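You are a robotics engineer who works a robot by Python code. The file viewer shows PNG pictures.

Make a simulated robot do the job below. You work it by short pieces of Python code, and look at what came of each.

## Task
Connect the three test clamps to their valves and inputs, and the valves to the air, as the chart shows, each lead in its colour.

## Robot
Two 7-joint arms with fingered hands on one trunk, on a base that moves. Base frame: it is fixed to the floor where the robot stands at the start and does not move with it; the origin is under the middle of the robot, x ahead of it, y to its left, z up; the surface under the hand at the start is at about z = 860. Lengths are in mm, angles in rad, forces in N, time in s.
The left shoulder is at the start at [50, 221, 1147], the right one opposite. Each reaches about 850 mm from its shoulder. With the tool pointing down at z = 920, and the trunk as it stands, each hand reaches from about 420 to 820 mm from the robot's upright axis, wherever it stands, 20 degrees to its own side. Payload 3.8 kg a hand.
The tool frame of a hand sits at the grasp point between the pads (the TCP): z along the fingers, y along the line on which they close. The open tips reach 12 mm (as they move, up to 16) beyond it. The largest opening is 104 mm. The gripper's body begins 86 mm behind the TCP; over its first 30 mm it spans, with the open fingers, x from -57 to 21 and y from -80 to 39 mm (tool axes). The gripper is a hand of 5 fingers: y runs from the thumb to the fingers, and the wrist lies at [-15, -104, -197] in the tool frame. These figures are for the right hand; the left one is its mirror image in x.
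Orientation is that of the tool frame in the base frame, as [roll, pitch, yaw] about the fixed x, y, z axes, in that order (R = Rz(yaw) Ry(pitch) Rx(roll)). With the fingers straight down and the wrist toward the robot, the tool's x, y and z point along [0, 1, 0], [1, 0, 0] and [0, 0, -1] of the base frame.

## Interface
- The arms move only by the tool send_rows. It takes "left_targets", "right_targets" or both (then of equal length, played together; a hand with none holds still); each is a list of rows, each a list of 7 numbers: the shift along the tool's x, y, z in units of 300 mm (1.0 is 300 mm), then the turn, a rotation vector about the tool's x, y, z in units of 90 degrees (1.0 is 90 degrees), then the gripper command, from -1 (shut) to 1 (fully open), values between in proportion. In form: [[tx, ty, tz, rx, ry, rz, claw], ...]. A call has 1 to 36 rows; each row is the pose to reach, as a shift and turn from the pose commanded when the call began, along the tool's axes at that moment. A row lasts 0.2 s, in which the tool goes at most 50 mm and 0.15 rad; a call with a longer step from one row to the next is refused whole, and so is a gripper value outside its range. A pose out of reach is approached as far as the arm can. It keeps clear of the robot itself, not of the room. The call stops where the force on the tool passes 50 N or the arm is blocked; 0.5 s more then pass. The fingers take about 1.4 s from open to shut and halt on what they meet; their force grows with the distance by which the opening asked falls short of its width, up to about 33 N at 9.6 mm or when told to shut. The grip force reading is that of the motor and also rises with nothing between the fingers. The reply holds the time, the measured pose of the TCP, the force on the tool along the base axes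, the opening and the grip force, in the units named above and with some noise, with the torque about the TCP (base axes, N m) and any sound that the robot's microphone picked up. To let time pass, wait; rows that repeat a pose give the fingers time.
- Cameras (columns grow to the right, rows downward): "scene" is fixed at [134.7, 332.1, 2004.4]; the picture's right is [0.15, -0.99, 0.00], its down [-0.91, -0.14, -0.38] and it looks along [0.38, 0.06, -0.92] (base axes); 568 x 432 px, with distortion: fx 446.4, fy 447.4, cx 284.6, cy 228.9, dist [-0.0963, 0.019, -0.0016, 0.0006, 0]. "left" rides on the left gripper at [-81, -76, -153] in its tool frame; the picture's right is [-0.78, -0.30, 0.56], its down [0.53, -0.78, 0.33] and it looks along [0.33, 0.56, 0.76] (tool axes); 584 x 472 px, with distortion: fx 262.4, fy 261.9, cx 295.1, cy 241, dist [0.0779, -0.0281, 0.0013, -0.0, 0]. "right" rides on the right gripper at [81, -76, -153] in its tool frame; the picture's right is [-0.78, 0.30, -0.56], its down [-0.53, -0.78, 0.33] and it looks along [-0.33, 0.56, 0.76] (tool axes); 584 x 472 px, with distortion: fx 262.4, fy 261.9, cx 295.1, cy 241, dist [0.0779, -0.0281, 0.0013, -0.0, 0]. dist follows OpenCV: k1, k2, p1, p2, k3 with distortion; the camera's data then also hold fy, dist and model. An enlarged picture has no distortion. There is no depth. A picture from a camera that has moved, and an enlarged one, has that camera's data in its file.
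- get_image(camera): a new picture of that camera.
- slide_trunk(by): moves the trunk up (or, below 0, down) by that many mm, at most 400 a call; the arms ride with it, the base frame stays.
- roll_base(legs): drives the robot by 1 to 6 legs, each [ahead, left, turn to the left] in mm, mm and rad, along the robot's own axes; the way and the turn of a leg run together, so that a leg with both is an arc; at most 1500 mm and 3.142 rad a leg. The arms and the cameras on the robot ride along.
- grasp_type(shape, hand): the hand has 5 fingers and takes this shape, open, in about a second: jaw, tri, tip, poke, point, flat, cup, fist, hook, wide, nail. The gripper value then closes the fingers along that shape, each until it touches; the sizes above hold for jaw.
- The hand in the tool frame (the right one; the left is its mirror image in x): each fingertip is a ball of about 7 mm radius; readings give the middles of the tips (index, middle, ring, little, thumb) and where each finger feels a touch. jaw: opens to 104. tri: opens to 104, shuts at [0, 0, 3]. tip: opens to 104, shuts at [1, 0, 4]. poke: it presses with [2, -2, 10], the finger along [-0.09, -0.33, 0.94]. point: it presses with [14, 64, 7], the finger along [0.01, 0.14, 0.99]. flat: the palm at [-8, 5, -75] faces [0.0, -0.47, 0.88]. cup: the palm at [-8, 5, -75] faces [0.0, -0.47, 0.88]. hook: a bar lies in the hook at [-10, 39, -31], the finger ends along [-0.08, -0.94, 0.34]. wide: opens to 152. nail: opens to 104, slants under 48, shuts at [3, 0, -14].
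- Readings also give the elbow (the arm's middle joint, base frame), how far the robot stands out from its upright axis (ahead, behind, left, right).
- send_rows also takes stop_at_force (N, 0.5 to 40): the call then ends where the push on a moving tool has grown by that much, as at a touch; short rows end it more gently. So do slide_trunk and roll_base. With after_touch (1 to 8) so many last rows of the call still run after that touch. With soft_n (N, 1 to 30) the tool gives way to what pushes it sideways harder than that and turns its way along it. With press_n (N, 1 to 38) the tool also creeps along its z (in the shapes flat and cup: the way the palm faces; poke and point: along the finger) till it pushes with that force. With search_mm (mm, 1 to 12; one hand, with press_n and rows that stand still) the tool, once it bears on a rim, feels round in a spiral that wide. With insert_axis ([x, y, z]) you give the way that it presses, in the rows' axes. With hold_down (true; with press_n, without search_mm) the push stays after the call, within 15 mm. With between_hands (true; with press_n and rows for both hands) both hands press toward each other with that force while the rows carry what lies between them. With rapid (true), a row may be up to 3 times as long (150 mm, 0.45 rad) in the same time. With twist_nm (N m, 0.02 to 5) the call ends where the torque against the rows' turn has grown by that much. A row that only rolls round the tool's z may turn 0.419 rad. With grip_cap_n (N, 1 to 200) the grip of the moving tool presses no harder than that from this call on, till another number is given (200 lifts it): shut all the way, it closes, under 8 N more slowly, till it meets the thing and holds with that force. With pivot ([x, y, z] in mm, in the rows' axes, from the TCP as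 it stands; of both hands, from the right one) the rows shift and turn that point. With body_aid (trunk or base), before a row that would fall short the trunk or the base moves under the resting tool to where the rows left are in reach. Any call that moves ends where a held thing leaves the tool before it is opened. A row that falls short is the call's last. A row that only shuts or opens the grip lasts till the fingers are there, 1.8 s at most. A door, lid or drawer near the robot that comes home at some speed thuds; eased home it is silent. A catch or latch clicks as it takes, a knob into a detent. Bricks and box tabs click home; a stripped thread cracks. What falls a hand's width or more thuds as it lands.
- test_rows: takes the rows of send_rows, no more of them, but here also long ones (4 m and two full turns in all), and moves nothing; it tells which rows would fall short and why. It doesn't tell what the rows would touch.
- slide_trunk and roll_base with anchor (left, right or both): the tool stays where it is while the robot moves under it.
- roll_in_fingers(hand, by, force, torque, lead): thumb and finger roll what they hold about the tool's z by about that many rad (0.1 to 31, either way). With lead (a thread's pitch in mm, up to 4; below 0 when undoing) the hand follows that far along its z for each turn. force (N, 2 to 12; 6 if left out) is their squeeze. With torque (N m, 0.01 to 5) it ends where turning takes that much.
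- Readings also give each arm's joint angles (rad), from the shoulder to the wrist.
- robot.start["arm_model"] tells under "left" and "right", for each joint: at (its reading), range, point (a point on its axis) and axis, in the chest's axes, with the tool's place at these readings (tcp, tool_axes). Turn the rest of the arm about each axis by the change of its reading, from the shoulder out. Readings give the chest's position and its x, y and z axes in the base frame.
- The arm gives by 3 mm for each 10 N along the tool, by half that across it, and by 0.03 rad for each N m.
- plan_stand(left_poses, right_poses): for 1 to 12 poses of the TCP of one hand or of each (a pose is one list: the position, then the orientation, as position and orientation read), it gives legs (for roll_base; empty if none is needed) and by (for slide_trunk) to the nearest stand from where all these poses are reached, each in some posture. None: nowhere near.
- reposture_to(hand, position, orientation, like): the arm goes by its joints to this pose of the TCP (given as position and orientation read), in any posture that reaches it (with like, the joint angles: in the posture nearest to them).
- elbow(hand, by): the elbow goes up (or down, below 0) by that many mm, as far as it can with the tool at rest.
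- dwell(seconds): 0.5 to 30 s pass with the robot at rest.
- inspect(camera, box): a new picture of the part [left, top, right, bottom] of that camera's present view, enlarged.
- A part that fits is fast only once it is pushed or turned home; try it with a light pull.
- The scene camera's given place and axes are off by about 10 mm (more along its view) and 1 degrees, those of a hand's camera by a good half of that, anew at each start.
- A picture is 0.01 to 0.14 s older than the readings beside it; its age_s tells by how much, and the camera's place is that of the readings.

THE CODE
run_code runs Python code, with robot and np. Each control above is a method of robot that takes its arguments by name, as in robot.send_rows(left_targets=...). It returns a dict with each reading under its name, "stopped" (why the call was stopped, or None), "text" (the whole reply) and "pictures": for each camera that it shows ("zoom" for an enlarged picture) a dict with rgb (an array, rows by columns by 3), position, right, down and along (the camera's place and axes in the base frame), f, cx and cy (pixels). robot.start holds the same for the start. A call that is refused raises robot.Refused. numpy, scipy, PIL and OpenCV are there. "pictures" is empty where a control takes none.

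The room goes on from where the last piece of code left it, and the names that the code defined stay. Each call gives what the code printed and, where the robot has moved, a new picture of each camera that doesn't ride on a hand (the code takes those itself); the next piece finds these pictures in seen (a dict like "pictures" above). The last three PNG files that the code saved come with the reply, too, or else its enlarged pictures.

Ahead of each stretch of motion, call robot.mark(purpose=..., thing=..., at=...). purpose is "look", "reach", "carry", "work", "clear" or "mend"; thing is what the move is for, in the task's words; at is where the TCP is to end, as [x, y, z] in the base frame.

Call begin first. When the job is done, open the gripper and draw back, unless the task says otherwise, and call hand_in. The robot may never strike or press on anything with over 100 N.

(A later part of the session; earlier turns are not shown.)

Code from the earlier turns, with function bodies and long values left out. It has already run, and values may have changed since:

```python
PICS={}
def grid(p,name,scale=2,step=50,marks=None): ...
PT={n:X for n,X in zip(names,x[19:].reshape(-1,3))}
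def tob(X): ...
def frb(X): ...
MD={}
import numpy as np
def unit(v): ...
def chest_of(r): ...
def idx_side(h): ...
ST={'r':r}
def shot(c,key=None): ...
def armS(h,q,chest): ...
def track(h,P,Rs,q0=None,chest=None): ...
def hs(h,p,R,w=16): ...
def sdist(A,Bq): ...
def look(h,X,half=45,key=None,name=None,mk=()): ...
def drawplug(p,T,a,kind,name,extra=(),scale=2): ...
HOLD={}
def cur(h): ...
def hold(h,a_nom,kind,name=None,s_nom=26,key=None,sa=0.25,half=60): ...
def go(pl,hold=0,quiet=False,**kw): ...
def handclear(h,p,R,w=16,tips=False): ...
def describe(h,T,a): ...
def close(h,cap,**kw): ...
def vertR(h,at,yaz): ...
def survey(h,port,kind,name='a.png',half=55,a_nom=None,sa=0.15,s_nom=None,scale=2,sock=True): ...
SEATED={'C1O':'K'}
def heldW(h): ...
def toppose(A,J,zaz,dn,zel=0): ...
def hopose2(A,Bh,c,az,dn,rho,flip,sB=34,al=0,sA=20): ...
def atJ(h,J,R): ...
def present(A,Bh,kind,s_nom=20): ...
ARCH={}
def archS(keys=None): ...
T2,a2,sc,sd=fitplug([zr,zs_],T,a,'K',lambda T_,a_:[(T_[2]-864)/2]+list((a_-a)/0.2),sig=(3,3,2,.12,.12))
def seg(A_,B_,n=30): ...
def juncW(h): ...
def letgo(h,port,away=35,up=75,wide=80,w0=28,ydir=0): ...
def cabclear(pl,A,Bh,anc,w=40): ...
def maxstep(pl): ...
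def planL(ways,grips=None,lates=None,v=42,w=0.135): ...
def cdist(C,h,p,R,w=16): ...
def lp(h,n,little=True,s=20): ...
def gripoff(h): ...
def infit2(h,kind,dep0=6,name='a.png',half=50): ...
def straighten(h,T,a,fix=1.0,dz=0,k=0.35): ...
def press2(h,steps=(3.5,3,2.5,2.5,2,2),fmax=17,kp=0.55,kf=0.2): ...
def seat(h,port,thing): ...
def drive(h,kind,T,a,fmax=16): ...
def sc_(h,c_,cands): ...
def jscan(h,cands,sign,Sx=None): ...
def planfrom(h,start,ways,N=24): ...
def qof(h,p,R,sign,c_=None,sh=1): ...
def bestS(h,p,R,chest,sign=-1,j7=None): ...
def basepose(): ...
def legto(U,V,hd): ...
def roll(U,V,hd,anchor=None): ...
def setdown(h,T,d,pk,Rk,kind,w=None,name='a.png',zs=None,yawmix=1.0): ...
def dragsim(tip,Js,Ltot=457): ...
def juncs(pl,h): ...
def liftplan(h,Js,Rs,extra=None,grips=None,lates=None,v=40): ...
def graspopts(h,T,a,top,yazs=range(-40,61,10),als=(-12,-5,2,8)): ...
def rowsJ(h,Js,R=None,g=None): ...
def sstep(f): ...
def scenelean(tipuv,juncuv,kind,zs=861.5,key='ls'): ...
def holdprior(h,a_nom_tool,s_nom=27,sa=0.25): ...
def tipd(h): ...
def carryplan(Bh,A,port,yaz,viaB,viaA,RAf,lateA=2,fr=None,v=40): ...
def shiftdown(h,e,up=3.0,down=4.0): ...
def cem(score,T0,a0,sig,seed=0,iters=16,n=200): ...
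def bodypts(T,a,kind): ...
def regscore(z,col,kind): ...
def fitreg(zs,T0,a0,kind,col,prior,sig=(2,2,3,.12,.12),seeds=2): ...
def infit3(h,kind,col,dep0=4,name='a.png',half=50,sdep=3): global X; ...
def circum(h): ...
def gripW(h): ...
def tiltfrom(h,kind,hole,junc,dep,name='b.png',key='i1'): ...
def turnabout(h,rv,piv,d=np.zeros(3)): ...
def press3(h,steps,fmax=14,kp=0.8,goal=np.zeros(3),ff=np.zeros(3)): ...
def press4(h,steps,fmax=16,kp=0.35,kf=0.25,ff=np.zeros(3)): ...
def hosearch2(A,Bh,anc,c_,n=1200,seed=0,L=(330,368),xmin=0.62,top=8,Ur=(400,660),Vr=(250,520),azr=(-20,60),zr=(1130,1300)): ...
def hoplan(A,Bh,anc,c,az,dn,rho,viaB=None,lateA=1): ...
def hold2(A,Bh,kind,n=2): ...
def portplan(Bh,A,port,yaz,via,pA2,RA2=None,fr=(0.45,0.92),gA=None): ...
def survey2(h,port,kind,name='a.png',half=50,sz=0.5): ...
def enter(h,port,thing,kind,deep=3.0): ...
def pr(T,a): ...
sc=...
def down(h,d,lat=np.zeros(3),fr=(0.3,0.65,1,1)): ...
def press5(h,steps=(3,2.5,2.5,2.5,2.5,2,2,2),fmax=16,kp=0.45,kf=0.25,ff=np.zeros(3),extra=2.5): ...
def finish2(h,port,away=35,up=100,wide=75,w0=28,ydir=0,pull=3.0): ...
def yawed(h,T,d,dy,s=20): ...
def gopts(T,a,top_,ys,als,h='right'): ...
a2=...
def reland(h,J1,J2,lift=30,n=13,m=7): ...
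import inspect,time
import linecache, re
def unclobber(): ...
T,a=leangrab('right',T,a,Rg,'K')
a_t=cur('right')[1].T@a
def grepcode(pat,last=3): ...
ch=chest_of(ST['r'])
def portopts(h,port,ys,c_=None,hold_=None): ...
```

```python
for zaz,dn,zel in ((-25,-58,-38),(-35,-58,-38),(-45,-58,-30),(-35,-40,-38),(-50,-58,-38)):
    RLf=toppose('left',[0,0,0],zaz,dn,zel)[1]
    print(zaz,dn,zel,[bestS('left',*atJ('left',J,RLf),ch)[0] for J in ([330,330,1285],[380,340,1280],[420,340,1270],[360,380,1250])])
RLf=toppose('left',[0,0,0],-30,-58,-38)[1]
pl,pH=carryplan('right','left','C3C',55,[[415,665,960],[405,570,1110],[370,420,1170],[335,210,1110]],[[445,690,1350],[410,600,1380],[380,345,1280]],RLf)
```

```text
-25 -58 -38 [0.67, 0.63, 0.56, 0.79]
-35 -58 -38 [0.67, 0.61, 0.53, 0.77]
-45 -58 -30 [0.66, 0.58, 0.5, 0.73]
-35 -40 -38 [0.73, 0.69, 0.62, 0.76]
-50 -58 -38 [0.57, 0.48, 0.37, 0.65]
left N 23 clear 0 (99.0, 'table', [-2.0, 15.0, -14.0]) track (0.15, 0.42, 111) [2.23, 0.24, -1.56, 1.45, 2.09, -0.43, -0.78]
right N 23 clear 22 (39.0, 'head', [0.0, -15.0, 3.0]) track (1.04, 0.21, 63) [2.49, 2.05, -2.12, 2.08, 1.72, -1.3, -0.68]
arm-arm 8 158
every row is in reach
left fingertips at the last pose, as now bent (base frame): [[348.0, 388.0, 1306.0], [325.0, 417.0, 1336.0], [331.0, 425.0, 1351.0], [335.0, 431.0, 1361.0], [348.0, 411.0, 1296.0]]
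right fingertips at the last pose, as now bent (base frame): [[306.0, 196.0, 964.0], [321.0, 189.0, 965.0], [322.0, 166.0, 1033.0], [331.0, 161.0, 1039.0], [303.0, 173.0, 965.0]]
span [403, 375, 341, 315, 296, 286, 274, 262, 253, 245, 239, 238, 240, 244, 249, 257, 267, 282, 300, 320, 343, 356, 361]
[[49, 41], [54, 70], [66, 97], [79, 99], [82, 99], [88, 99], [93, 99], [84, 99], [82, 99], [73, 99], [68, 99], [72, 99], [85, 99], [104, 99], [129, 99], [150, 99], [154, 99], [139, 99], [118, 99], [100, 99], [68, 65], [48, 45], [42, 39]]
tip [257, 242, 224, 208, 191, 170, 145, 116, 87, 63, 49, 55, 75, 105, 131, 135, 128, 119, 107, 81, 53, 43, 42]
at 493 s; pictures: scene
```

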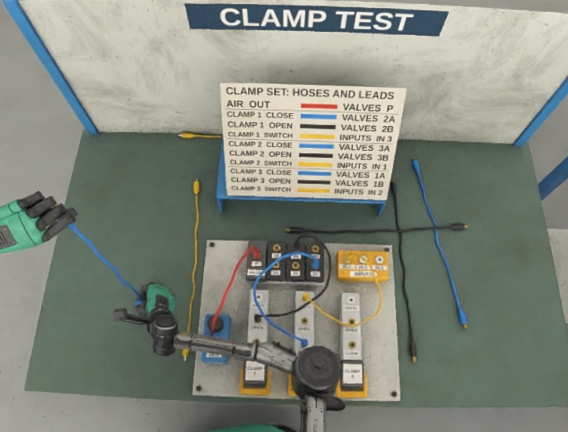

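```python
pl,pH=carryplan('right','left','C3C',55,[[415,665,960],[400,570,1110],[365,420,1165],[335,210,1110]],[[435,745,1355],[405,640,1385],[378,350,1278]],RLf)
robot.mark(purpose='carry',thing='blue lead to clamp 3 CLOSE',at=pH.tolist())
go(pl,hold=1)
T,a,X=survey('right','C3C','K'); print(tipd('right'))
grid(shot('right','r'),'b.png')
```

```text
left N 23 clear 0 (99.0, 'table', [-2.0, 15.0, -14.0]) track (0.21, 0.45, 99) [2.08, 0.24, -1.38, 1.47, 1.84, -0.55, -0.67]
right N 23 clear 22 (39.0, 'head', [0.0, -15.0, 3.0]) track (1.03, 0.23, 63) [2.49, 2.05, -2.12, 2.08, 1.72, -1.3, -0.68]
arm-arm 4 174
every row is in reach
left fingertips at the last pose, as now bent (base frame): [[346.0, 393.0, 1304.0], [322.0, 422.0, 1335.0], [328.0, 430.0, 1349.0], [333.0, 436.0, 1359.0], [346.0, 416.0, 1294.0]]
right fingertips at the last pose, as now bent (base frame): [[306.0, 196.0, 964.0], [321.0, 189.0, 965.0], [322.0, 166.0, 1033.0], [331.0, 161.0, 1039.0], [303.0, 173.0, 965.0]]
span [403, 375, 341, 312, 292, 284, 291, 298, 293, 288, 282, 279, 278, 278, 279, 281, 286, 296, 310, 326, 346, 358, 361]
[[48, 41], [54, 70], [66, 96], [80, 99], [82, 99], [88, 99], [93, 99], [83, 99], [80, 99], [71, 99], [65, 99], [69, 99], [84, 99], [103, 99], [129, 99], [150, 99], [152, 99], [139, 99], [119, 99], [101, 99], [68, 65], [48, 45], [42, 39]]
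tip [257, 243, 224, 208, 191, 169, 145, 116, 86, 61, 47, 53, 75, 105, 129, 133, 127, 119, 107, 81, 53, 43, 42]
["left joints allow a turn about the tool's z of: [1.396, -0.175]", "right joints allow a turn about the tool's z of: [2.269, -2.793]"]
err [-1.5  1.2  1.7] 0.005 t 498.2 None [] right [329.8 144.9 968.3] F [0.9, -0.7, 0.2] w 6.0 g 18.0 tips [8.6, 8.2, 3.4] [0.5, -11.6, 2.4] touch [[4.9, 6.7, 4.1], [-7.3, 7.0, 3.0], [-0.4, -6.3, 2.6]]
err [0.3 0.4 0.7] 0.005 t 498.2 None [] left [ 404.8  352.5 1293.3] F [-1.5, -0.1, 0.2] w 10.6 g 12.3 tips [-2.6, 11.5, -14.2] [-2.3, -14.3, -15.7] touch [[-2.9, 7.4, -14.2], [-2.2, -9.5, -14.9]]
score 26 right tip(tool) [ 0.5 -1.4 33.3] alpha 3.6 ay -3.2 s 30.3 off [-1.2  1.5  0.2] tip(bench) [330.2 143.7 934.4] tilt 1.3
  socket shift [ 0.5 -1.3 -0.3]  tip-hole (bench) [ 1.5 -0.6 14.6]  depth 1.5 lateral -0.8  axis [-0.0, -0.02, -1.0]
[12.8 13.2 12. ]
at 498 s; pictures: scene, a.png, b.png
```

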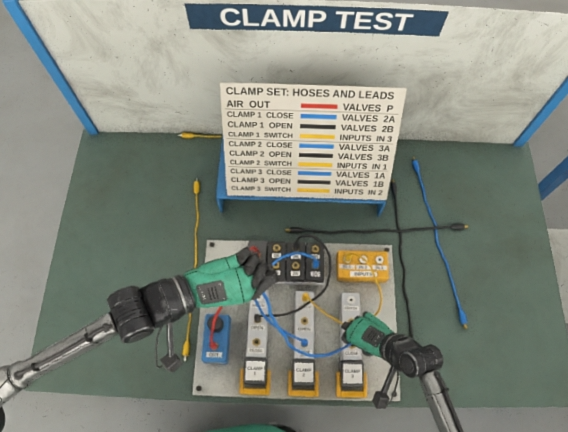

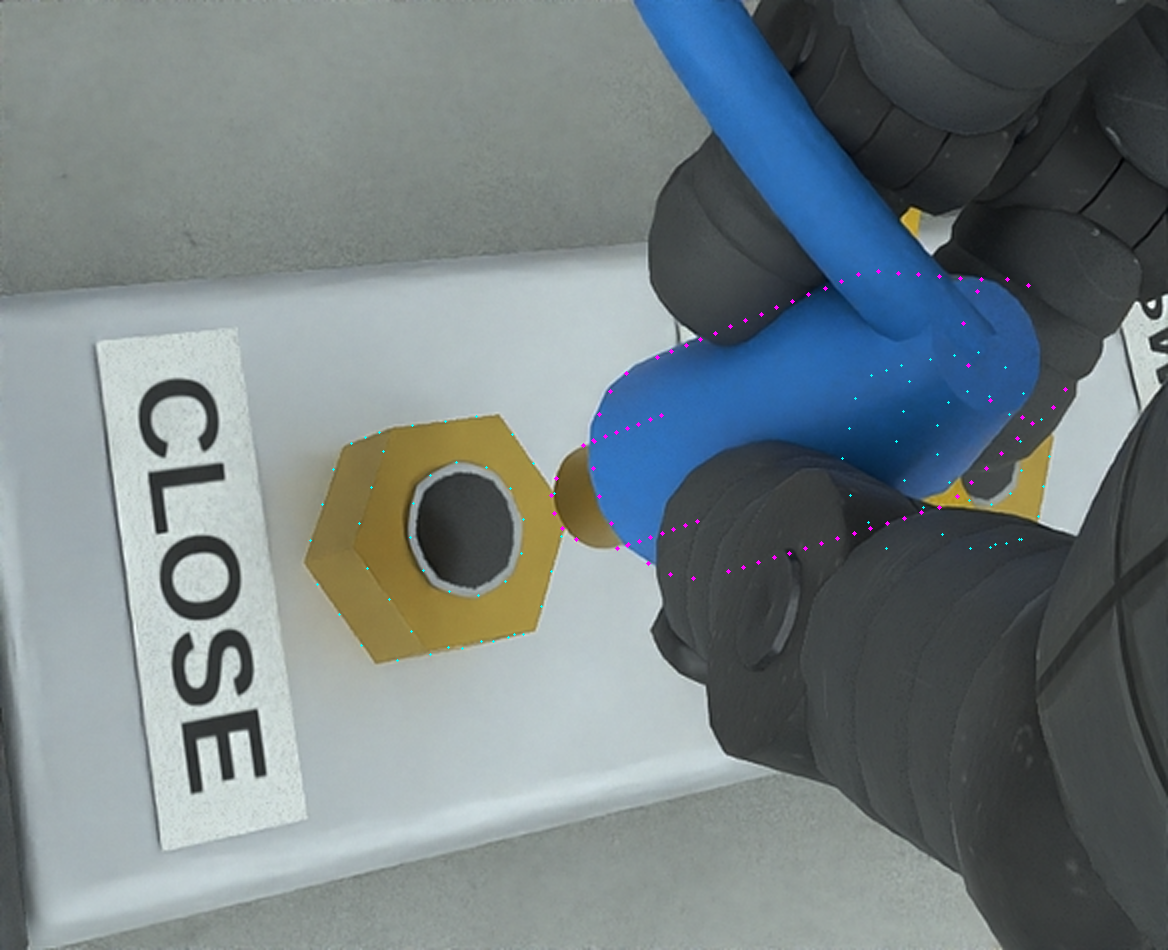

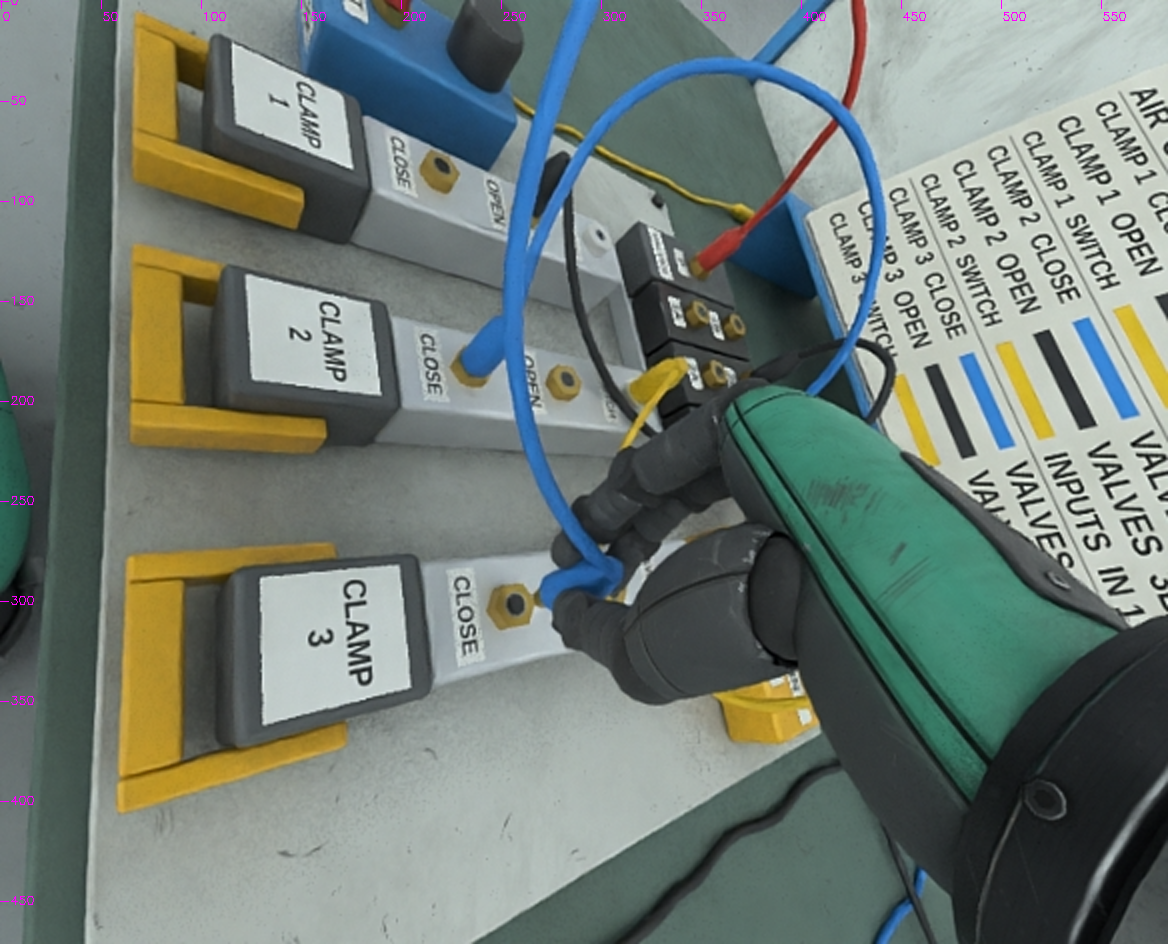

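```python
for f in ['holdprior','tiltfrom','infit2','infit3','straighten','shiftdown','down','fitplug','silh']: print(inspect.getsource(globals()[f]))
T,a,X=survey('right','C3C','K',s_nom=32.3,a_nom=unit(np.array([0.07,-0.03,1])))
```

```text
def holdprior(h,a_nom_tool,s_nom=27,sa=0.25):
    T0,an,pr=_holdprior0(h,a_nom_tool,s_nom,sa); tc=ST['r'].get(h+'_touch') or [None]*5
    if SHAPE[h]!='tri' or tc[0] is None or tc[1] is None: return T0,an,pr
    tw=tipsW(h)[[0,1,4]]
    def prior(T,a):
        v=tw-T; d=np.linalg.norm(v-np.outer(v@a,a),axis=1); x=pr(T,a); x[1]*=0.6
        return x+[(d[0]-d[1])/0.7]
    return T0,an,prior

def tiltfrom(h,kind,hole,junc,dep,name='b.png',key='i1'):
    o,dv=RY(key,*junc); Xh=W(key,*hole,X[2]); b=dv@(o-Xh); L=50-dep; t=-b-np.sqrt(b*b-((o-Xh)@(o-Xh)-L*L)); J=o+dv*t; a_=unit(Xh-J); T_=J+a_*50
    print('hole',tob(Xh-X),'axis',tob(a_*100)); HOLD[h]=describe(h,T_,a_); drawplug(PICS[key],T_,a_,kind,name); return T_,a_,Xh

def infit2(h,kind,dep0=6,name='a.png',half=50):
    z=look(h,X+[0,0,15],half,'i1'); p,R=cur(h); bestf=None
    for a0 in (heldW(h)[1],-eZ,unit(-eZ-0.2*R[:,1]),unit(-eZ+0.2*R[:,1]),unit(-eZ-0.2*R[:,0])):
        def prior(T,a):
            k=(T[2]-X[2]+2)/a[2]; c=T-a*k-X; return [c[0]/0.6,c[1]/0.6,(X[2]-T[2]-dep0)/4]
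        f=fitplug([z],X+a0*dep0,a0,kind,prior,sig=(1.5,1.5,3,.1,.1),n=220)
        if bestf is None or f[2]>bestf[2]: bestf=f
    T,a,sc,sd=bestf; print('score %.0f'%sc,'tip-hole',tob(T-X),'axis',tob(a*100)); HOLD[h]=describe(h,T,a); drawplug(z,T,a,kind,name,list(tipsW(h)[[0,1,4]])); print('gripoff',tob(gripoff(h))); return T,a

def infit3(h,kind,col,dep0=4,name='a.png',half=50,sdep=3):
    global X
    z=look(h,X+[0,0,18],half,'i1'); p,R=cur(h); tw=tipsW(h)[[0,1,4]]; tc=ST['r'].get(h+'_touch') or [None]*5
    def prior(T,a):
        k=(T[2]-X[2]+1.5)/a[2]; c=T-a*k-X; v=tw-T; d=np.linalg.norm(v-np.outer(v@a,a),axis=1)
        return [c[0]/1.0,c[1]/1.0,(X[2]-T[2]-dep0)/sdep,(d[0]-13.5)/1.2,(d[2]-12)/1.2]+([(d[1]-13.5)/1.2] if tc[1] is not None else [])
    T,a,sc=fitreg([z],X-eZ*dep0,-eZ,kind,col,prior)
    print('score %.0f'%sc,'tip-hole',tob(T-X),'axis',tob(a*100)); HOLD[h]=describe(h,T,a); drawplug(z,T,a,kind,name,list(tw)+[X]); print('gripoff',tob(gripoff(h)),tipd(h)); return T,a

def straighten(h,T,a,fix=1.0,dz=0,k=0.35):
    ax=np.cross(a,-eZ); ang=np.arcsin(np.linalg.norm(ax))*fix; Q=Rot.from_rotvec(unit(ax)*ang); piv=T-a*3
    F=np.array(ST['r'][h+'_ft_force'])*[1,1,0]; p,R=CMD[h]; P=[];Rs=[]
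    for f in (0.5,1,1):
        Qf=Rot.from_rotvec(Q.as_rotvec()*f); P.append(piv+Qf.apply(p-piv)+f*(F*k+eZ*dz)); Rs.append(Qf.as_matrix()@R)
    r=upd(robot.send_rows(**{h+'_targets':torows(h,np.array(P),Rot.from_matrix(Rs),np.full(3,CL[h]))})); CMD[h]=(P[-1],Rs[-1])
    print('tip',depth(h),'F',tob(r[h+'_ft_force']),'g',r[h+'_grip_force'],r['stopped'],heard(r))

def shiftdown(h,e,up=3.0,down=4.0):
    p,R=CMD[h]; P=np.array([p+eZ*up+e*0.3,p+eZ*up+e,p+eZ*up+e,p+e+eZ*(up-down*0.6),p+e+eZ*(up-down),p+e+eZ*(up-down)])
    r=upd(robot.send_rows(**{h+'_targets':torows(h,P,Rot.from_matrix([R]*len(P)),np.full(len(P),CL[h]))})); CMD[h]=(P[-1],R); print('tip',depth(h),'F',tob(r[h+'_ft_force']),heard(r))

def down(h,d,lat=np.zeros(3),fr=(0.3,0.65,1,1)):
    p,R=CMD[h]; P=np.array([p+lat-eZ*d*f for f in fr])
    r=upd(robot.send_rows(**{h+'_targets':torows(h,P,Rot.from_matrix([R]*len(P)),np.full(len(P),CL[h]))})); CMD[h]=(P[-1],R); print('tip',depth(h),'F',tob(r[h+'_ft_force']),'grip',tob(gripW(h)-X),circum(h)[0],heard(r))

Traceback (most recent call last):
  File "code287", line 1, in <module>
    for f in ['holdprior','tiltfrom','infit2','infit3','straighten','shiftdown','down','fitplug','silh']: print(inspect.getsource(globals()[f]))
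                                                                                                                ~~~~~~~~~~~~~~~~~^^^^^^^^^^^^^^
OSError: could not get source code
at 498 s; pictures: none, as the robot has not moved
```

```python
T,a,X=survey('right','C3C','K',s_nom=32.3,a_nom=unit(np.array([0.07,-0.03,1])))
z=PICS['last_right']; p,R=cur('right'); T0,a0,pr=holdprior('right',HOLD['right'][1],32,0.15)
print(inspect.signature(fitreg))
T2,a2,sc=fitreg([z],T,a,'K','blue',pr); print(sc); describe('right',T2,a2); drawplug(z,T2,a2,'K','b.png')
```

```text
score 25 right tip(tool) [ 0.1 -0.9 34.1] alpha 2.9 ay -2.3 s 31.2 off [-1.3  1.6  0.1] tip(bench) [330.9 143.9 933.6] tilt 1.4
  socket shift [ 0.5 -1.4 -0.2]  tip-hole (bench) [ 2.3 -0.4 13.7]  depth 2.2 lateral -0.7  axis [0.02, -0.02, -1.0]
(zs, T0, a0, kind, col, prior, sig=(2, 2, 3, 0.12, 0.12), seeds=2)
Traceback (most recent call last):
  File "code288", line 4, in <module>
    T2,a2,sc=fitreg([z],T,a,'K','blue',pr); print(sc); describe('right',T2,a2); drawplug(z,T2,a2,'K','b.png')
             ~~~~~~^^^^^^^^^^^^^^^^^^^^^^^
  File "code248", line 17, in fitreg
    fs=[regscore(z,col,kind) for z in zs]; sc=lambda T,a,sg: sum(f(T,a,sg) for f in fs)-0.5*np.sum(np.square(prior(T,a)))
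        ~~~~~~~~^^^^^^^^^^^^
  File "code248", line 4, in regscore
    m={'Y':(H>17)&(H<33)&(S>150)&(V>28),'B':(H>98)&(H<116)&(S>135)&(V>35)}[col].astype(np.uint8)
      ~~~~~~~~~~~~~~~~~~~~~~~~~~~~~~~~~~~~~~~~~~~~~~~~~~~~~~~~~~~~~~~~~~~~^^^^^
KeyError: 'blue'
at 498 s; pictures: a.png
```

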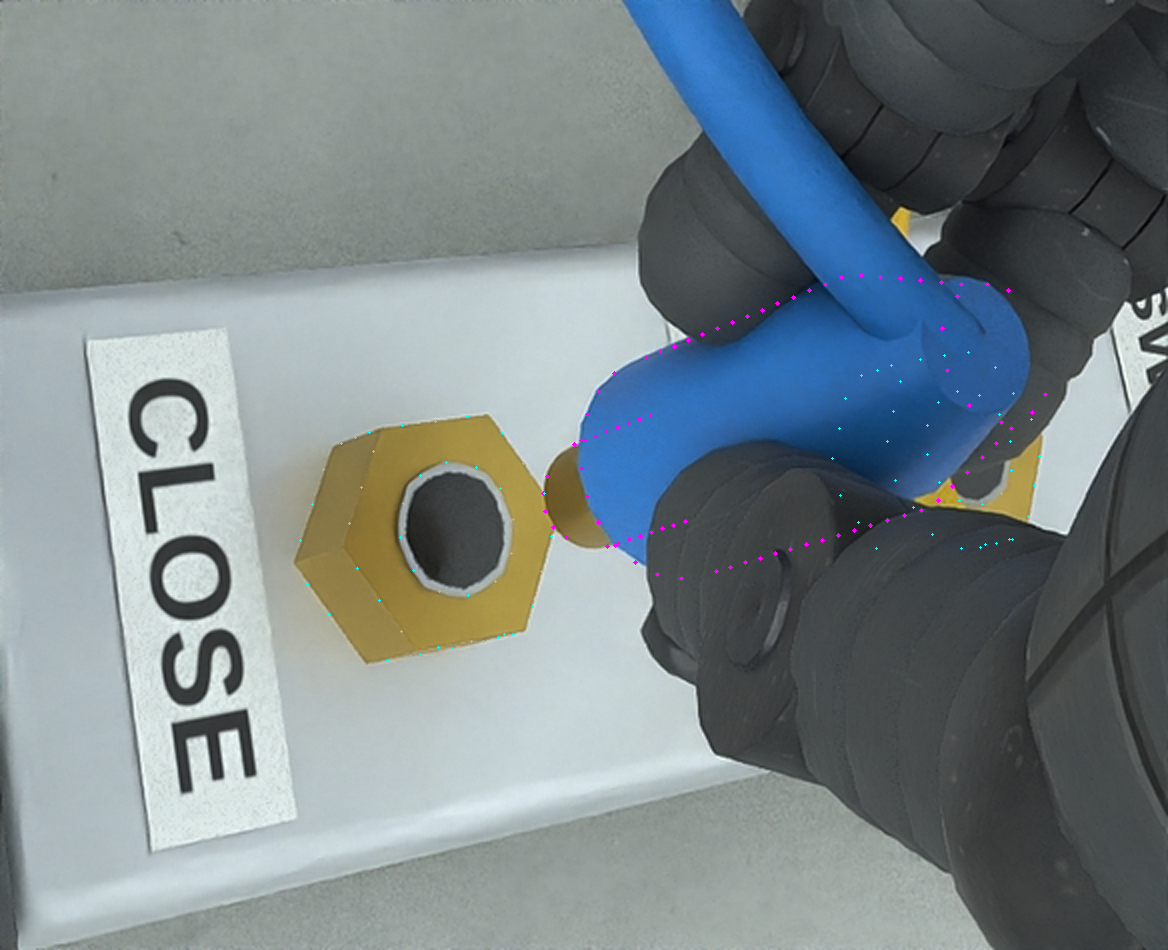

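```python
enter('right','C3C','blue plug into clamp 3 CLOSE','K')
```

```text
tip [ 1.4 -1.6  1.7] F [-0.3 -0.1 -0.3] g 18.4 None
tip [-0.8  0.2  1.6] F [-0.3 -0.7 -0.3] g 18.0 None [] [[5.0, 7.0, 3.8], [-7.4, 7.1, 3.4], [-0.1, -6.2, 2.5]]
tip [-2.1 -0.3 -2.8] F [ 0.3 -0.7  2.1] grip [-1.3  0.9 28.7] (array([-1.6,  1.7,  2.7]), np.float64(12.04220193351288))
at 501 s; pictures: scene, a.png
```

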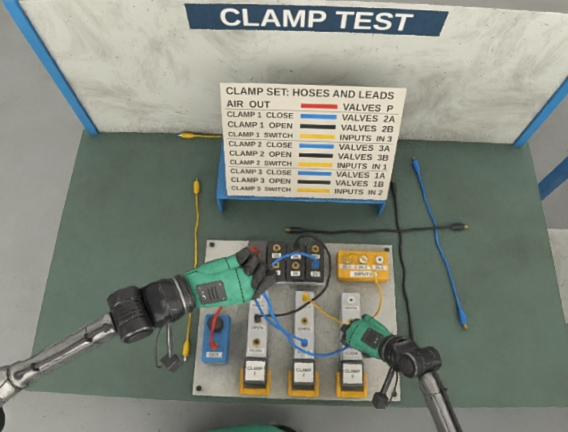

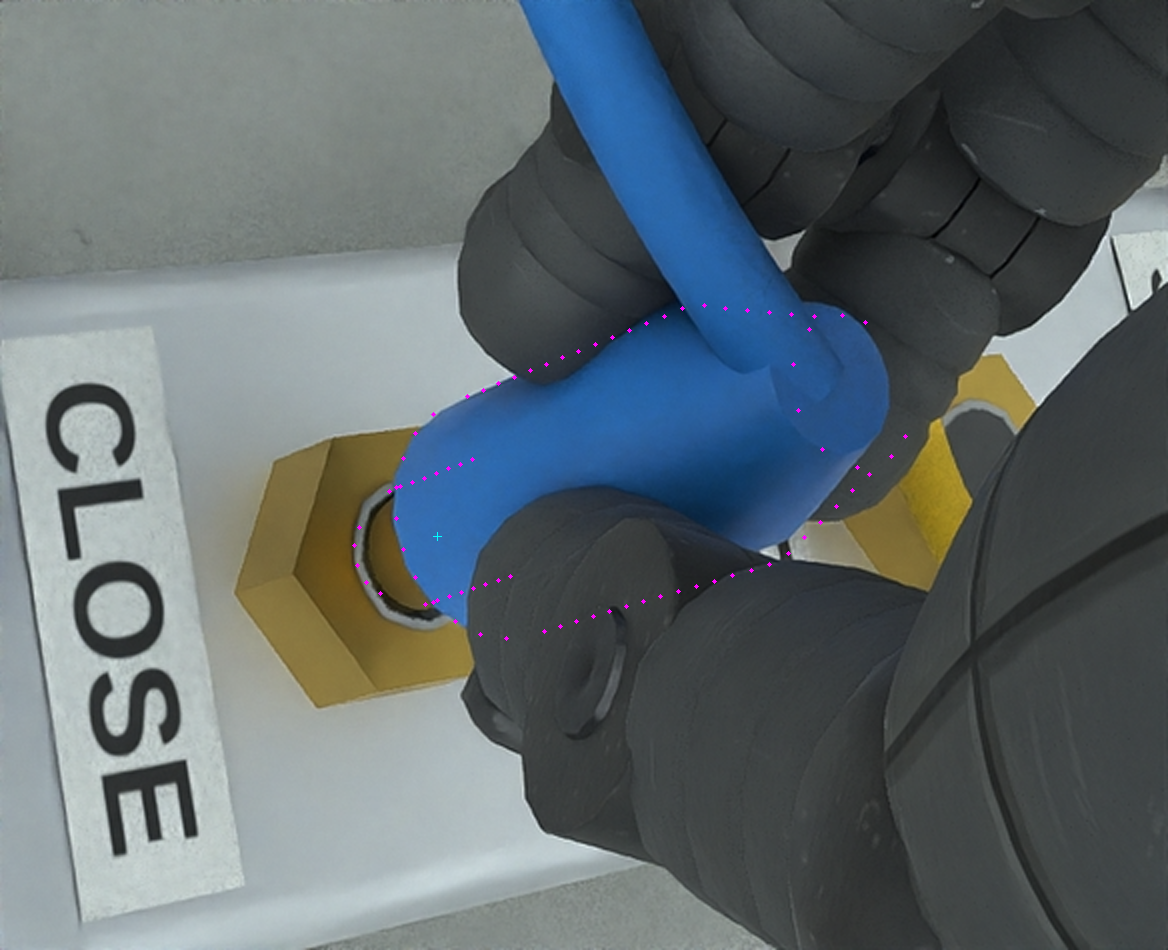

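```python
T_,a_,Xh=tiltfrom('right','K',(418,552),(831,378),3.0); print(tipd('right'))
```

```text
hole [-1.8 -0.8  0. ] axis [  3.2  -3.5 -99.9]
right tip(tool) [-0.6 -1.2 34.3] alpha 0.5 ay -2.7 s 31.9 off [-0.4  0.8  0. ] tip(bench) [326.9 143.4 916.9] tilt 2.7
[12.3 13.6 10.6]
at 501 s; pictures: b.png
```

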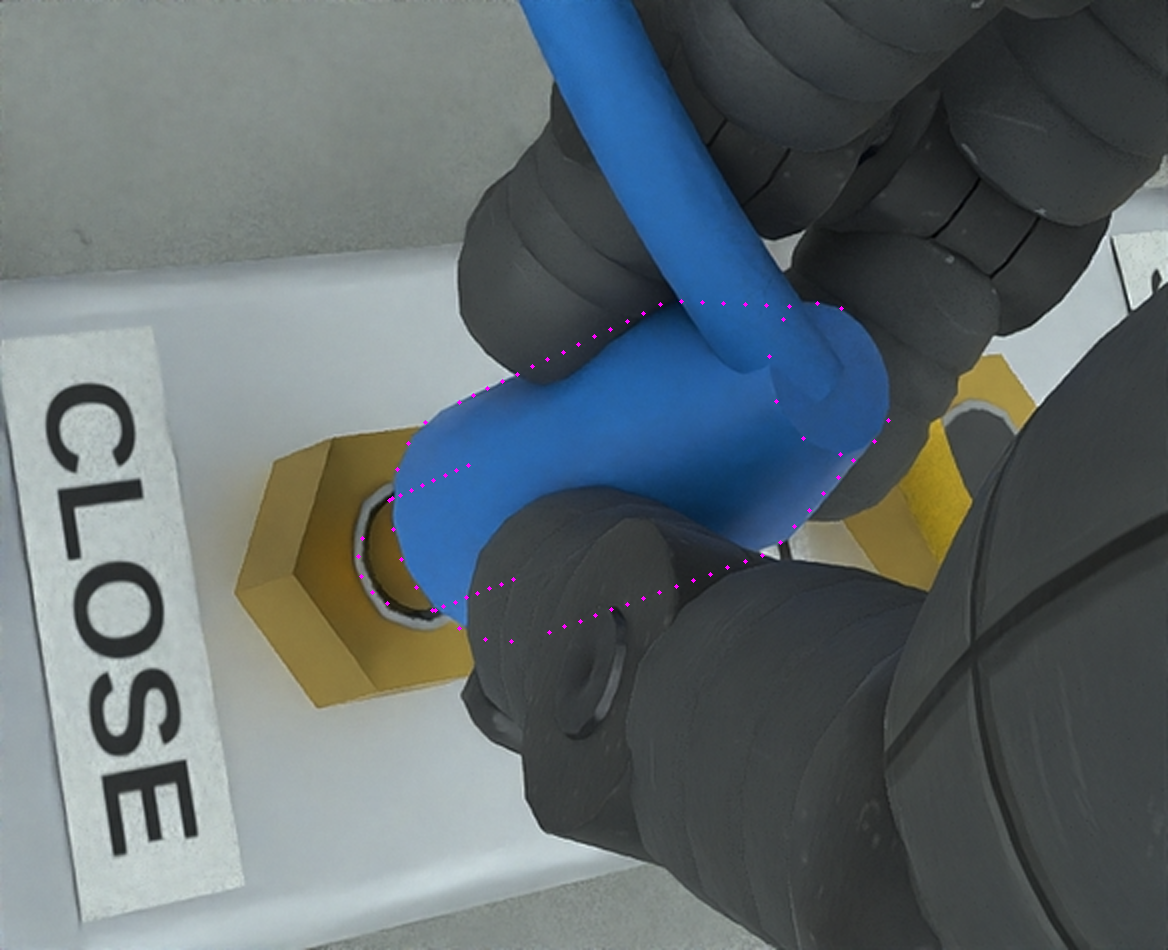

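```python
X=Xh; print(tob(gripoff('right')))
ok=press5('right'); print(ok)
z=look('right',X+[0,0,15],50,'i1'); drawplug(z,*heldW('right'),'K','a.png',[X])
```

```text
[-0.9  1.   0. ]
tip [ 1.6  0.6 -3.6] grip [0.6 1.8] [-1.6  1.7] F [-0.9 -0.1  4.4] None []
tip [ 1.3 -1.1 -5.2] grip [0.4 0.2] [-1.5  2. ] F [-0.4  0.6  4.6] None []
tip [ 2.4 -1.9 -7.2] grip [ 1.5 -0.6] [-1.5  2. ] F [-0.1  0.3  8.3] None []
tip [ 1.9 -0.4 -7.3] grip [0.9 0.9] [-1.5  2. ] F [1.3 0.2 9.4] None []
tip [ 1.8 -1.2 -8.3] grip [0.8 0.1] [-1.5  2. ] F [-0.2 -0.4 11.9] None []
tip [  0.9  -0.8 -12.2] grip [-0.1  0.5] [-1.5  2. ] F [ 0.6 -0.1  8.9] None []
tip [  2.2  -1.1 -12.3] grip [1.1 0.2] [-1.5  2. ] F [ 0.7  1.3 11.8] None ['heard: snap']
tip [  1.2  -1.4 -13.4] grip [ 0.7 -0.3] [-2.3  2.3] F [ 2.6 -0.9 17.8] None []
True
at 510 s; pictures: scene, a.png
```

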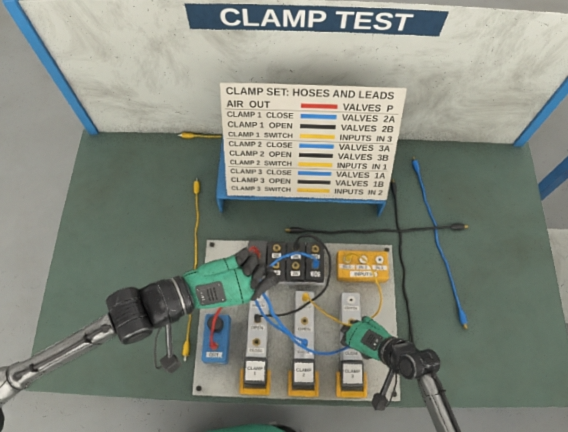

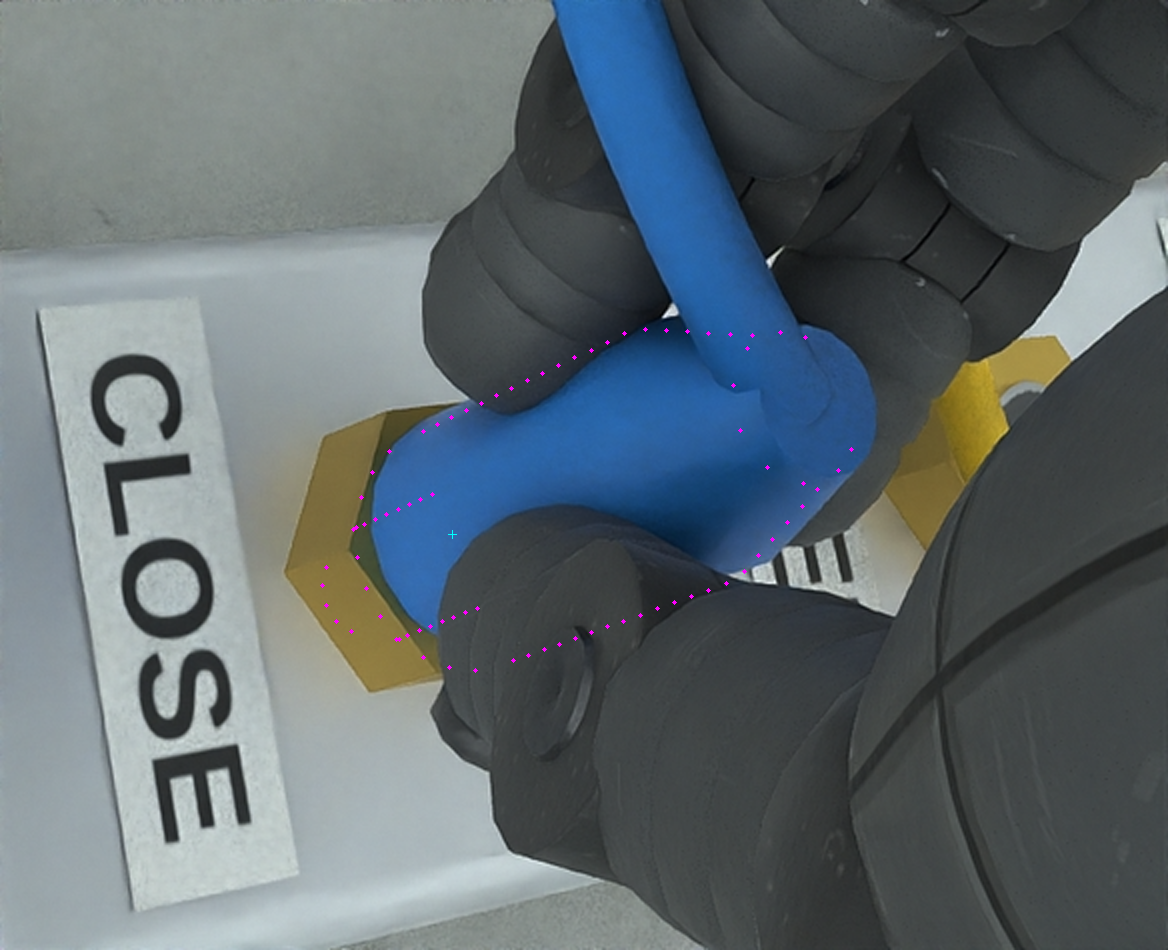

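```python
finish2('right','C3C',35,100); SEATED['C3C']='blue'
anc=PT['C3C']+[0,0,37]; ch=chest_of(ST['r'])
res=hosearch2('left','right',anc,ch,Ur=(380,600),Vr=(150,450),azr=(-20,70))
print(HOLD['left'])
```

```text
pull: tip [  1.3  -1.3 -13.2] F [-0.7  1.5  3. ] []
t 511.8 None [] right [328.  143.5 941.1] F [-0.2, -0.6, 0.3] w 28.4 g 0.2 tips [9.1, 22.2, 4.2] [-0.2, -21.8, 3.0] touch []
["right joints allow a turn about the tool's z of: [2.094, -1.396]"]
err [0.3 4.8 1.6] 0.002 t 513.7 None [] right [ 354.7  119.7 1041.2] F [-0.3, -0.6, -0.3] w 74.0 g 0.1 tips [8.8, 43.2, 4.3] [0.3, -45.1, 3.4] touch []
(0.3, 0.68, 0.67, [420.0, 400.0, 1180.0], 50.0, 20.0, 10.0, 338, [0.8, -0.4, -0.4], 49, [-0.8, -0.6, 2.1], [2.2, -1.2, -1.9])
(0.29, 0.64, 0.67, [460.0, 370.0, 1180.0], 50.0, 30.0, 20.0, 334, [0.9, -0.5, -0.2], 48, [-0.5, -0.7, 2.3], [2.2, -1.3, -1.8])
(0.28, 0.62, 0.61, [460.0, 350.0, 1200.0], 50.0, 20.0, 30.0, 332, [0.8, -0.5, -0.3], 81, [-0.1, -0.5, 2.0], [2.2, -1.2, -1.8])
(0.27, 0.61, 0.62, [400.0, 330.0, 1260.0], 50.0, 10.0, 20.0, 352, [0.8, -0.5, -0.3], 99, [-0.2, -0.8, 2.0], [2.2, -1.3, -1.8])
(0.26, 0.6, 0.61, [450.0, 340.0, 1200.0], 50.0, 40.0, 30.0, 334, [0.8, -0.6, 0.0], 80, [-0.1, -0.6, 2.4], [2.2, -1.4, -1.5])
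(0.24, 0.56, 0.56, [400.0, 310.0, 1270.0], 50.0, 10.0, 30.0, 352, [0.8, -0.6, -0.2], 99, [0.2, -0.7, 1.9], [2.3, -1.3, -1.7])
(0.24, 0.58, 0.6, [410.0, 320.0, 1260.0], 40.0, 10.0, 10.0, 350, [0.9, -0.4, -0.3], 92, [-0.7, -0.6, 2.4], [2.1, -1.3, -1.8])
(0.24, 0.58, 0.58, [530.0, 390.0, 1180.0], 50.0, 10.0, 20.0, 367, [0.7, -0.3, -0.7], 41, [-0.8, -0.4, 2.4], [2.3, -1.2, -2.2])
(array([ 18.4,  -2. , -21.2]), array([ 1. , -0.1, -0.3]))
at 514 s; pictures: scene
```

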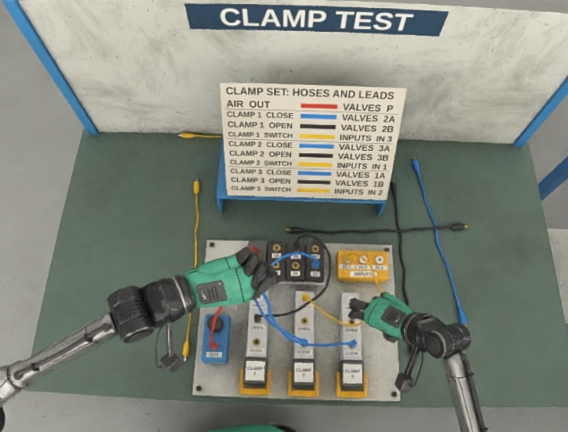

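```python
hold('left',HOLD['left'][1],'K',None,s_nom=23)
pl,pA=hoplan('left','right',anc,[445,365,1215],48,22,20)
```

```text
score 43 left tip(tool) [ 18.    0.8 -17.7] alpha -98.6 ay 2.1 s 22.3 off [-0.   1.6  0.1] tip(bench) [ 405.1  363.4 1316.2] tilt 140.2
left N 15 clear 0 (99.0, 'table', [-2.0, 15.0, -14.0]) track (0.62, 0.14, 123) [2.12, 0.19, -1.95, 1.7, 2.73, 0.8, -0.35]
right N 15 clear 0 (99.0, 'table', [8.5, 42.833333333333336, 3.0]) track (0.54, 0.3, 42) [1.15, 1.08, -0.31, 1.4, 2.53, -1.42, -1.97]
arm-arm 14 57
every row is in reach
left fingertips at the last pose, as now bent (base frame): [[403.0, 413.0, 1225.0], [372.0, 451.0, 1223.0], [375.0, 468.0, 1218.0], [377.0, 480.0, 1214.0], [390.0, 412.0, 1204.0]]
right fingertips at the last pose, as now bent (base frame): [[373.0, 374.0, 1276.0], [381.0, 375.0, 1292.0], [402.0, 299.0, 1305.0], [406.0, 293.0, 1317.0], [445.0, 327.0, 1252.0]]
[385, 384, 383, 381, 378, 374, 371, 366, 362, 358, 354, 351, 348, 346, 346]
[(44, 249), (56, 235), (73, 218), (88, 205), (100, 196), (110, 184), (116, 172), (120, 159), (121, 144), (118, 129), (110, 115), (96, 100), (70, 77), (51, 61), (46, 57)]
[[87, 99], [110, 99], [135, 99], [157, 99], [177, 99], [193, 99], [208, 99], [223, 99], [239, 99], [245, 99], [241, 99], [233, 99], [216, 99], [200, 99], [194, 99]]
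at 514 s; pictures: scene, 1576_zoom.png
```

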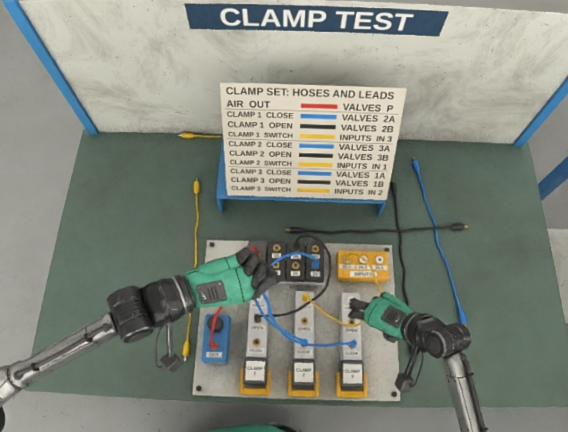

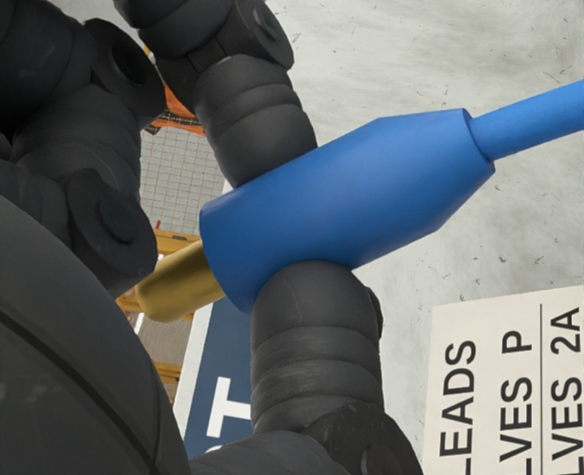

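```python
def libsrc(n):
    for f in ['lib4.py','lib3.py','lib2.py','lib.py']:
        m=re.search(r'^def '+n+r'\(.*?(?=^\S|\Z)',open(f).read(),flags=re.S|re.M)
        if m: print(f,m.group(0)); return
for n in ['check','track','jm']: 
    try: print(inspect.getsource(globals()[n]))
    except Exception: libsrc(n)
print([k for k in ST['r'] if 'joint' in k]); print(np.round(ST['r']['left_joints'],2),np.round(ST['r']['right_joints'],2))
print([j['range'] for j in robot.start['arm_model']['left']['joints']] if 'joints' in robot.start['arm_model']['left'] else robot.start['arm_model']['left'])
```

```text
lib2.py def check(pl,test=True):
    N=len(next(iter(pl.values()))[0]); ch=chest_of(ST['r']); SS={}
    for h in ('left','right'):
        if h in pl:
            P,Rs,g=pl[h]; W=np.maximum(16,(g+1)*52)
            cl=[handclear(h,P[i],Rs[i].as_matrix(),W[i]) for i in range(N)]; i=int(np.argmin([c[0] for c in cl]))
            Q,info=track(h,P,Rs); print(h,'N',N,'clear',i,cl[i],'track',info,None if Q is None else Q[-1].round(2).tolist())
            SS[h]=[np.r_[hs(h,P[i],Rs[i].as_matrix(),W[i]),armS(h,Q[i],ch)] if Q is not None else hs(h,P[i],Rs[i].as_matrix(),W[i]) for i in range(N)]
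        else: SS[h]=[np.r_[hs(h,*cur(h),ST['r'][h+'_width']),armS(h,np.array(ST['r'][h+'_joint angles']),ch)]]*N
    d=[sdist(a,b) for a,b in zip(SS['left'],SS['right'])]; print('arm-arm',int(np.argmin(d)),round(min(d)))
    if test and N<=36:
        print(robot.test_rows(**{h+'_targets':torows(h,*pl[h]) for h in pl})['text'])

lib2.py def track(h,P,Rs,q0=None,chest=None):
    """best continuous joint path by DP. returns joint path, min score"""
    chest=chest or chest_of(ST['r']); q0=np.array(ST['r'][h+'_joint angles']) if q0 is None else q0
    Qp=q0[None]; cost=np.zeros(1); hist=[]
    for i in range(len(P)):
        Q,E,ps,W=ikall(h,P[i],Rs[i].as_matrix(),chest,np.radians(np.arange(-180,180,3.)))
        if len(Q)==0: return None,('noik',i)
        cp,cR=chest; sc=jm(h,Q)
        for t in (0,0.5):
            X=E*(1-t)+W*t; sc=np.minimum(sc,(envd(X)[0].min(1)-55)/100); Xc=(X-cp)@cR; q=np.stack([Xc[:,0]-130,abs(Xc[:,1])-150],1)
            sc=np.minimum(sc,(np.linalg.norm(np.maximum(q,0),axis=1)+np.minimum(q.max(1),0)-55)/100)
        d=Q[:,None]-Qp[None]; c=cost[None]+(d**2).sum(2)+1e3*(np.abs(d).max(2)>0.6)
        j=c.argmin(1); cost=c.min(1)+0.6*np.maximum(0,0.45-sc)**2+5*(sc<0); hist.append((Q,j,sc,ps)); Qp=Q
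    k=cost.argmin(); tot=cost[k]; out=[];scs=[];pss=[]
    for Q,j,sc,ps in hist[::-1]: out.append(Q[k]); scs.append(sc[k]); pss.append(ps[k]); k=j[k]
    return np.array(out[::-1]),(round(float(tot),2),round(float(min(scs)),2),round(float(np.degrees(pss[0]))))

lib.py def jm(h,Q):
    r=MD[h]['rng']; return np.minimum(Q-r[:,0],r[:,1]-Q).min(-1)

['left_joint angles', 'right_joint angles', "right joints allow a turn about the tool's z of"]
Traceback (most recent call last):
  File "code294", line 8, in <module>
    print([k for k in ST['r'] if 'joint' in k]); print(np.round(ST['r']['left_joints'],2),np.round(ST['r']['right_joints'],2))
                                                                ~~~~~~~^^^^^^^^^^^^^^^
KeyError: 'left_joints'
at 514 s; pictures: none, as the robot has not moved
```

```python
print(np.round(ST['r']['left_joint angles'],2),np.round(ST['r']['right_joint angles'],2)); print(MD['left']['rng'].round(2).tolist())
Q,info=track('left',*pl['left'][:2]); print(Q[::2].round(2))
for c,az,dn,rho in (([445,365,1215],48,22,20),([460,370,1195],35,25,20),([470,350,1200],25,28,22),([440,330,1230],20,28,22),([420,330,1250],30,20,15)):
    A_,B_,a_=hopose2('left','right',np.array(c),az,dn,rho,1); sa,qa=bestS('left',*A_,ch); sb,qb=bestS('right',*B_,ch); sa2,qa2=bestS('left',*A_,ch,sign=1)
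    J=frb(c)-a_*30; dB=B_[1].T@unit(anc-J)
    print(c,az,dn,rho,sa,qa.round(1),'| other',sa2,qa2.round(1),'| R',sb,qb.round(1),round(np.linalg.norm(anc-J)),dB.round(2))
```

```text
[ 2.2  0.2 -1.5  1.5  2.  -0.4 -0.8] [ 1.6  1.9 -1.3  1.9  2.1 -1.2 -0.8]
[[-1.15, 2.97], [-0.4, 2.57], [-2.57, 2.57], [0.03, 2.51], [-2.86, 2.86], [-2.01, 2.01], [-3.0, 3.0]]
[[ 2.2  0.3 -1.5  1.5  2.  -0.5 -0.8]
 [ 2.2  0.3 -1.5  1.5  2.  -0.4 -0.7]
 [ 2.2  0.3 -1.7  1.6  2.  -0.2 -0.5]
 [ 2.3  0.3 -1.9  1.6  2.2  0.2 -0.4]
 [ 2.3  0.3 -2.   1.7  2.5  0.4 -0.4]
 [ 2.3  0.2 -2.   1.7  2.6  0.6 -0.4]
 [ 2.1  0.2 -1.9  1.7  2.7  0.7 -0.4]
 [ 2.1  0.2 -1.9  1.7  2.7  0.8 -0.3]]
[445, 365, 1215] 48 22 20 0.67 [ 1.7  0.3 -1.6  1.7 -0.4 -0.7  2.3] | other 0.14 [ 2.   0.2 -1.8  1.7  2.7  0.8 -0.5] | R 0.7 [ 0.9  0.9 -0.1  1.7  2.2 -1.3 -1.7] 349 [ 0.8 -0.5 -0.3]
[460, 370, 1195] 35 25 20 0.64 [ 1.4  0.2 -1.2  1.5 -0.5 -0.2  2.2] | other 0.66 [ 1.9  0.3 -1.8  1.5  2.2  0.5 -0. ] | R 0.62 [ 0.8  0.9  0.   1.9  1.9 -1.1 -1.5] 344 [ 0.8 -0.6 -0.2]
[470, 350, 1200] 25 28 22 0.59 [ 1.7  0.2 -1.6  1.3 -1.8 -0.3 -2.3] | other 0.59 [ 1.7  0.2 -1.6  1.3  1.3  0.3  0.8] | R 0.54 [ 0.8  0.8  0.1  2.   1.6 -1.2 -1.3] 342 [ 0.7 -0.7 -0.1]
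[440, 330, 1230] 20 28 22 0.58 [ 1.8  0.2 -1.6  1.4 -2.  -0.2 -2.1] | other 0.58 [ 1.8  0.2 -1.6  1.4  1.1  0.2  1.1] | R 0.43 [ 0.8  0.8  0.2  2.1  1.5 -1.3 -1.1] 347 [ 0.7 -0.7  0. ]
[420, 330, 1250] 30 20 15 0.59 [ 1.5  0.2 -1.3  1.6 -0.7 -0.3  2.4] | other 0.62 [ 1.9  0.2 -1.7  1.6  2.2  0.5 -0.1] | R 0.5 [ 0.8  0.9  0.3  2.   1.8 -1.3 -1.4] 354 [ 0.8 -0.6 -0.1]
at 514 s; pictures: none, as the robot has not moved
```

```python
pl,pA=hoplan('left','right',anc,[452,372,1205],38,22,16)
robot.mark(purpose='carry',thing='second blue plug, to hand it over',at=pA.tolist())
go(pl,hold=1); print(np.round(ST['r']['left_joint angles'],2),np.round(ST['r']['right_joint angles'],2))
Tq,aq=present('left','right','K',22)
```

```text
left N 15 clear 0 (99.0, 'table', [-2.0, 15.0, -14.0]) track (0.19, 0.45, 90) [1.63, 0.29, -1.52, 1.61, 2.33, 0.46, -0.48]
right N 15 clear 0 (99.0, 'table', [8.5, 42.833333333333336, 3.0]) track (0.49, 0.33, 51) [1.01, 1.23, -0.28, 1.62, 2.53, -1.19, -1.98]
arm-arm 14 57
every row is in reach
left fingertips at the last pose, as now bent (base frame): [[408.0, 421.0, 1215.0], [384.0, 463.0, 1210.0], [389.0, 478.0, 1204.0], [394.0, 490.0, 1200.0], [397.0, 420.0, 1193.0]]
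right fingertips at the last pose, as now bent (base frame): [[370.0, 389.0, 1267.0], [378.0, 389.0, 1283.0], [386.0, 312.0, 1299.0], [388.0, 306.0, 1312.0], [436.0, 331.0, 1248.0]]
[385, 384, 383, 381, 378, 374, 371, 366, 362, 357, 354, 350, 348, 346, 345]
[(44, 249), (56, 235), (71, 219), (86, 206), (98, 197), (108, 185), (114, 173), (117, 158), (117, 143), (114, 126), (106, 112), (93, 98), (68, 76), (51, 61), (46, 57)]
[[87, 99], [109, 99], [134, 99], [156, 99], [175, 99], [192, 99], [208, 99], [224, 99], [241, 99], [242, 99], [239, 99], [228, 99], [205, 99], [186, 99], [180, 99]]
["left joints allow a turn about the tool's z of: [4.363, -0.349]", "right joints allow a turn about the tool's z of: [0.0, -1.745]"]
err [-1.7 -1.2 -0.7] 0.002 t 517.1 None [] right [ 441.4  305.  1264. ] F [0.1, 0.8, -0.7] w 40.1 g 0.0 tips [9.0, 27.3, 3.7] [0.4, -26.9, 2.8] touch []
err [1.  0.2 0.4] 0.002 t 517.1 None [] left [ 462.2  358.8 1198.2] F [-0.6, -0.2, -0.5] w 10.6 g 11.9 tips [-4.1, 10.9, -13.9] [-3.9, -14.0, -15.1] touch [[-4.1, 6.9, -13.7], [-3.8, -8.7, -14.8]]
[ 1.8  0.3 -1.6  1.6  2.3  0.5 -0.3] [ 1.7  1.4 -1.1  1.6  2.9 -1.1 -2.2]
score 49 left tip(tool) [ 18.    1.2 -17. ] alpha -97.1 ay 2.9 s 22.3 off [-0.1  1.6  0.2] tip(bench) [ 465.2  385.2 1198.6] tilt 72.8
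both: score 73 [ 1.8 -0.5  0. ] [ 67.3  67.8 -29.5]
right tip(tool) [49.  23.6 90.4] alpha -0.5 ay -0.8 s 86.5 off [49.5 24.6  0.7] tip(bench) [ 467.   384.6 1198.7] tilt 72.8
at 517 s; pictures: scene, a.png, b.png
```

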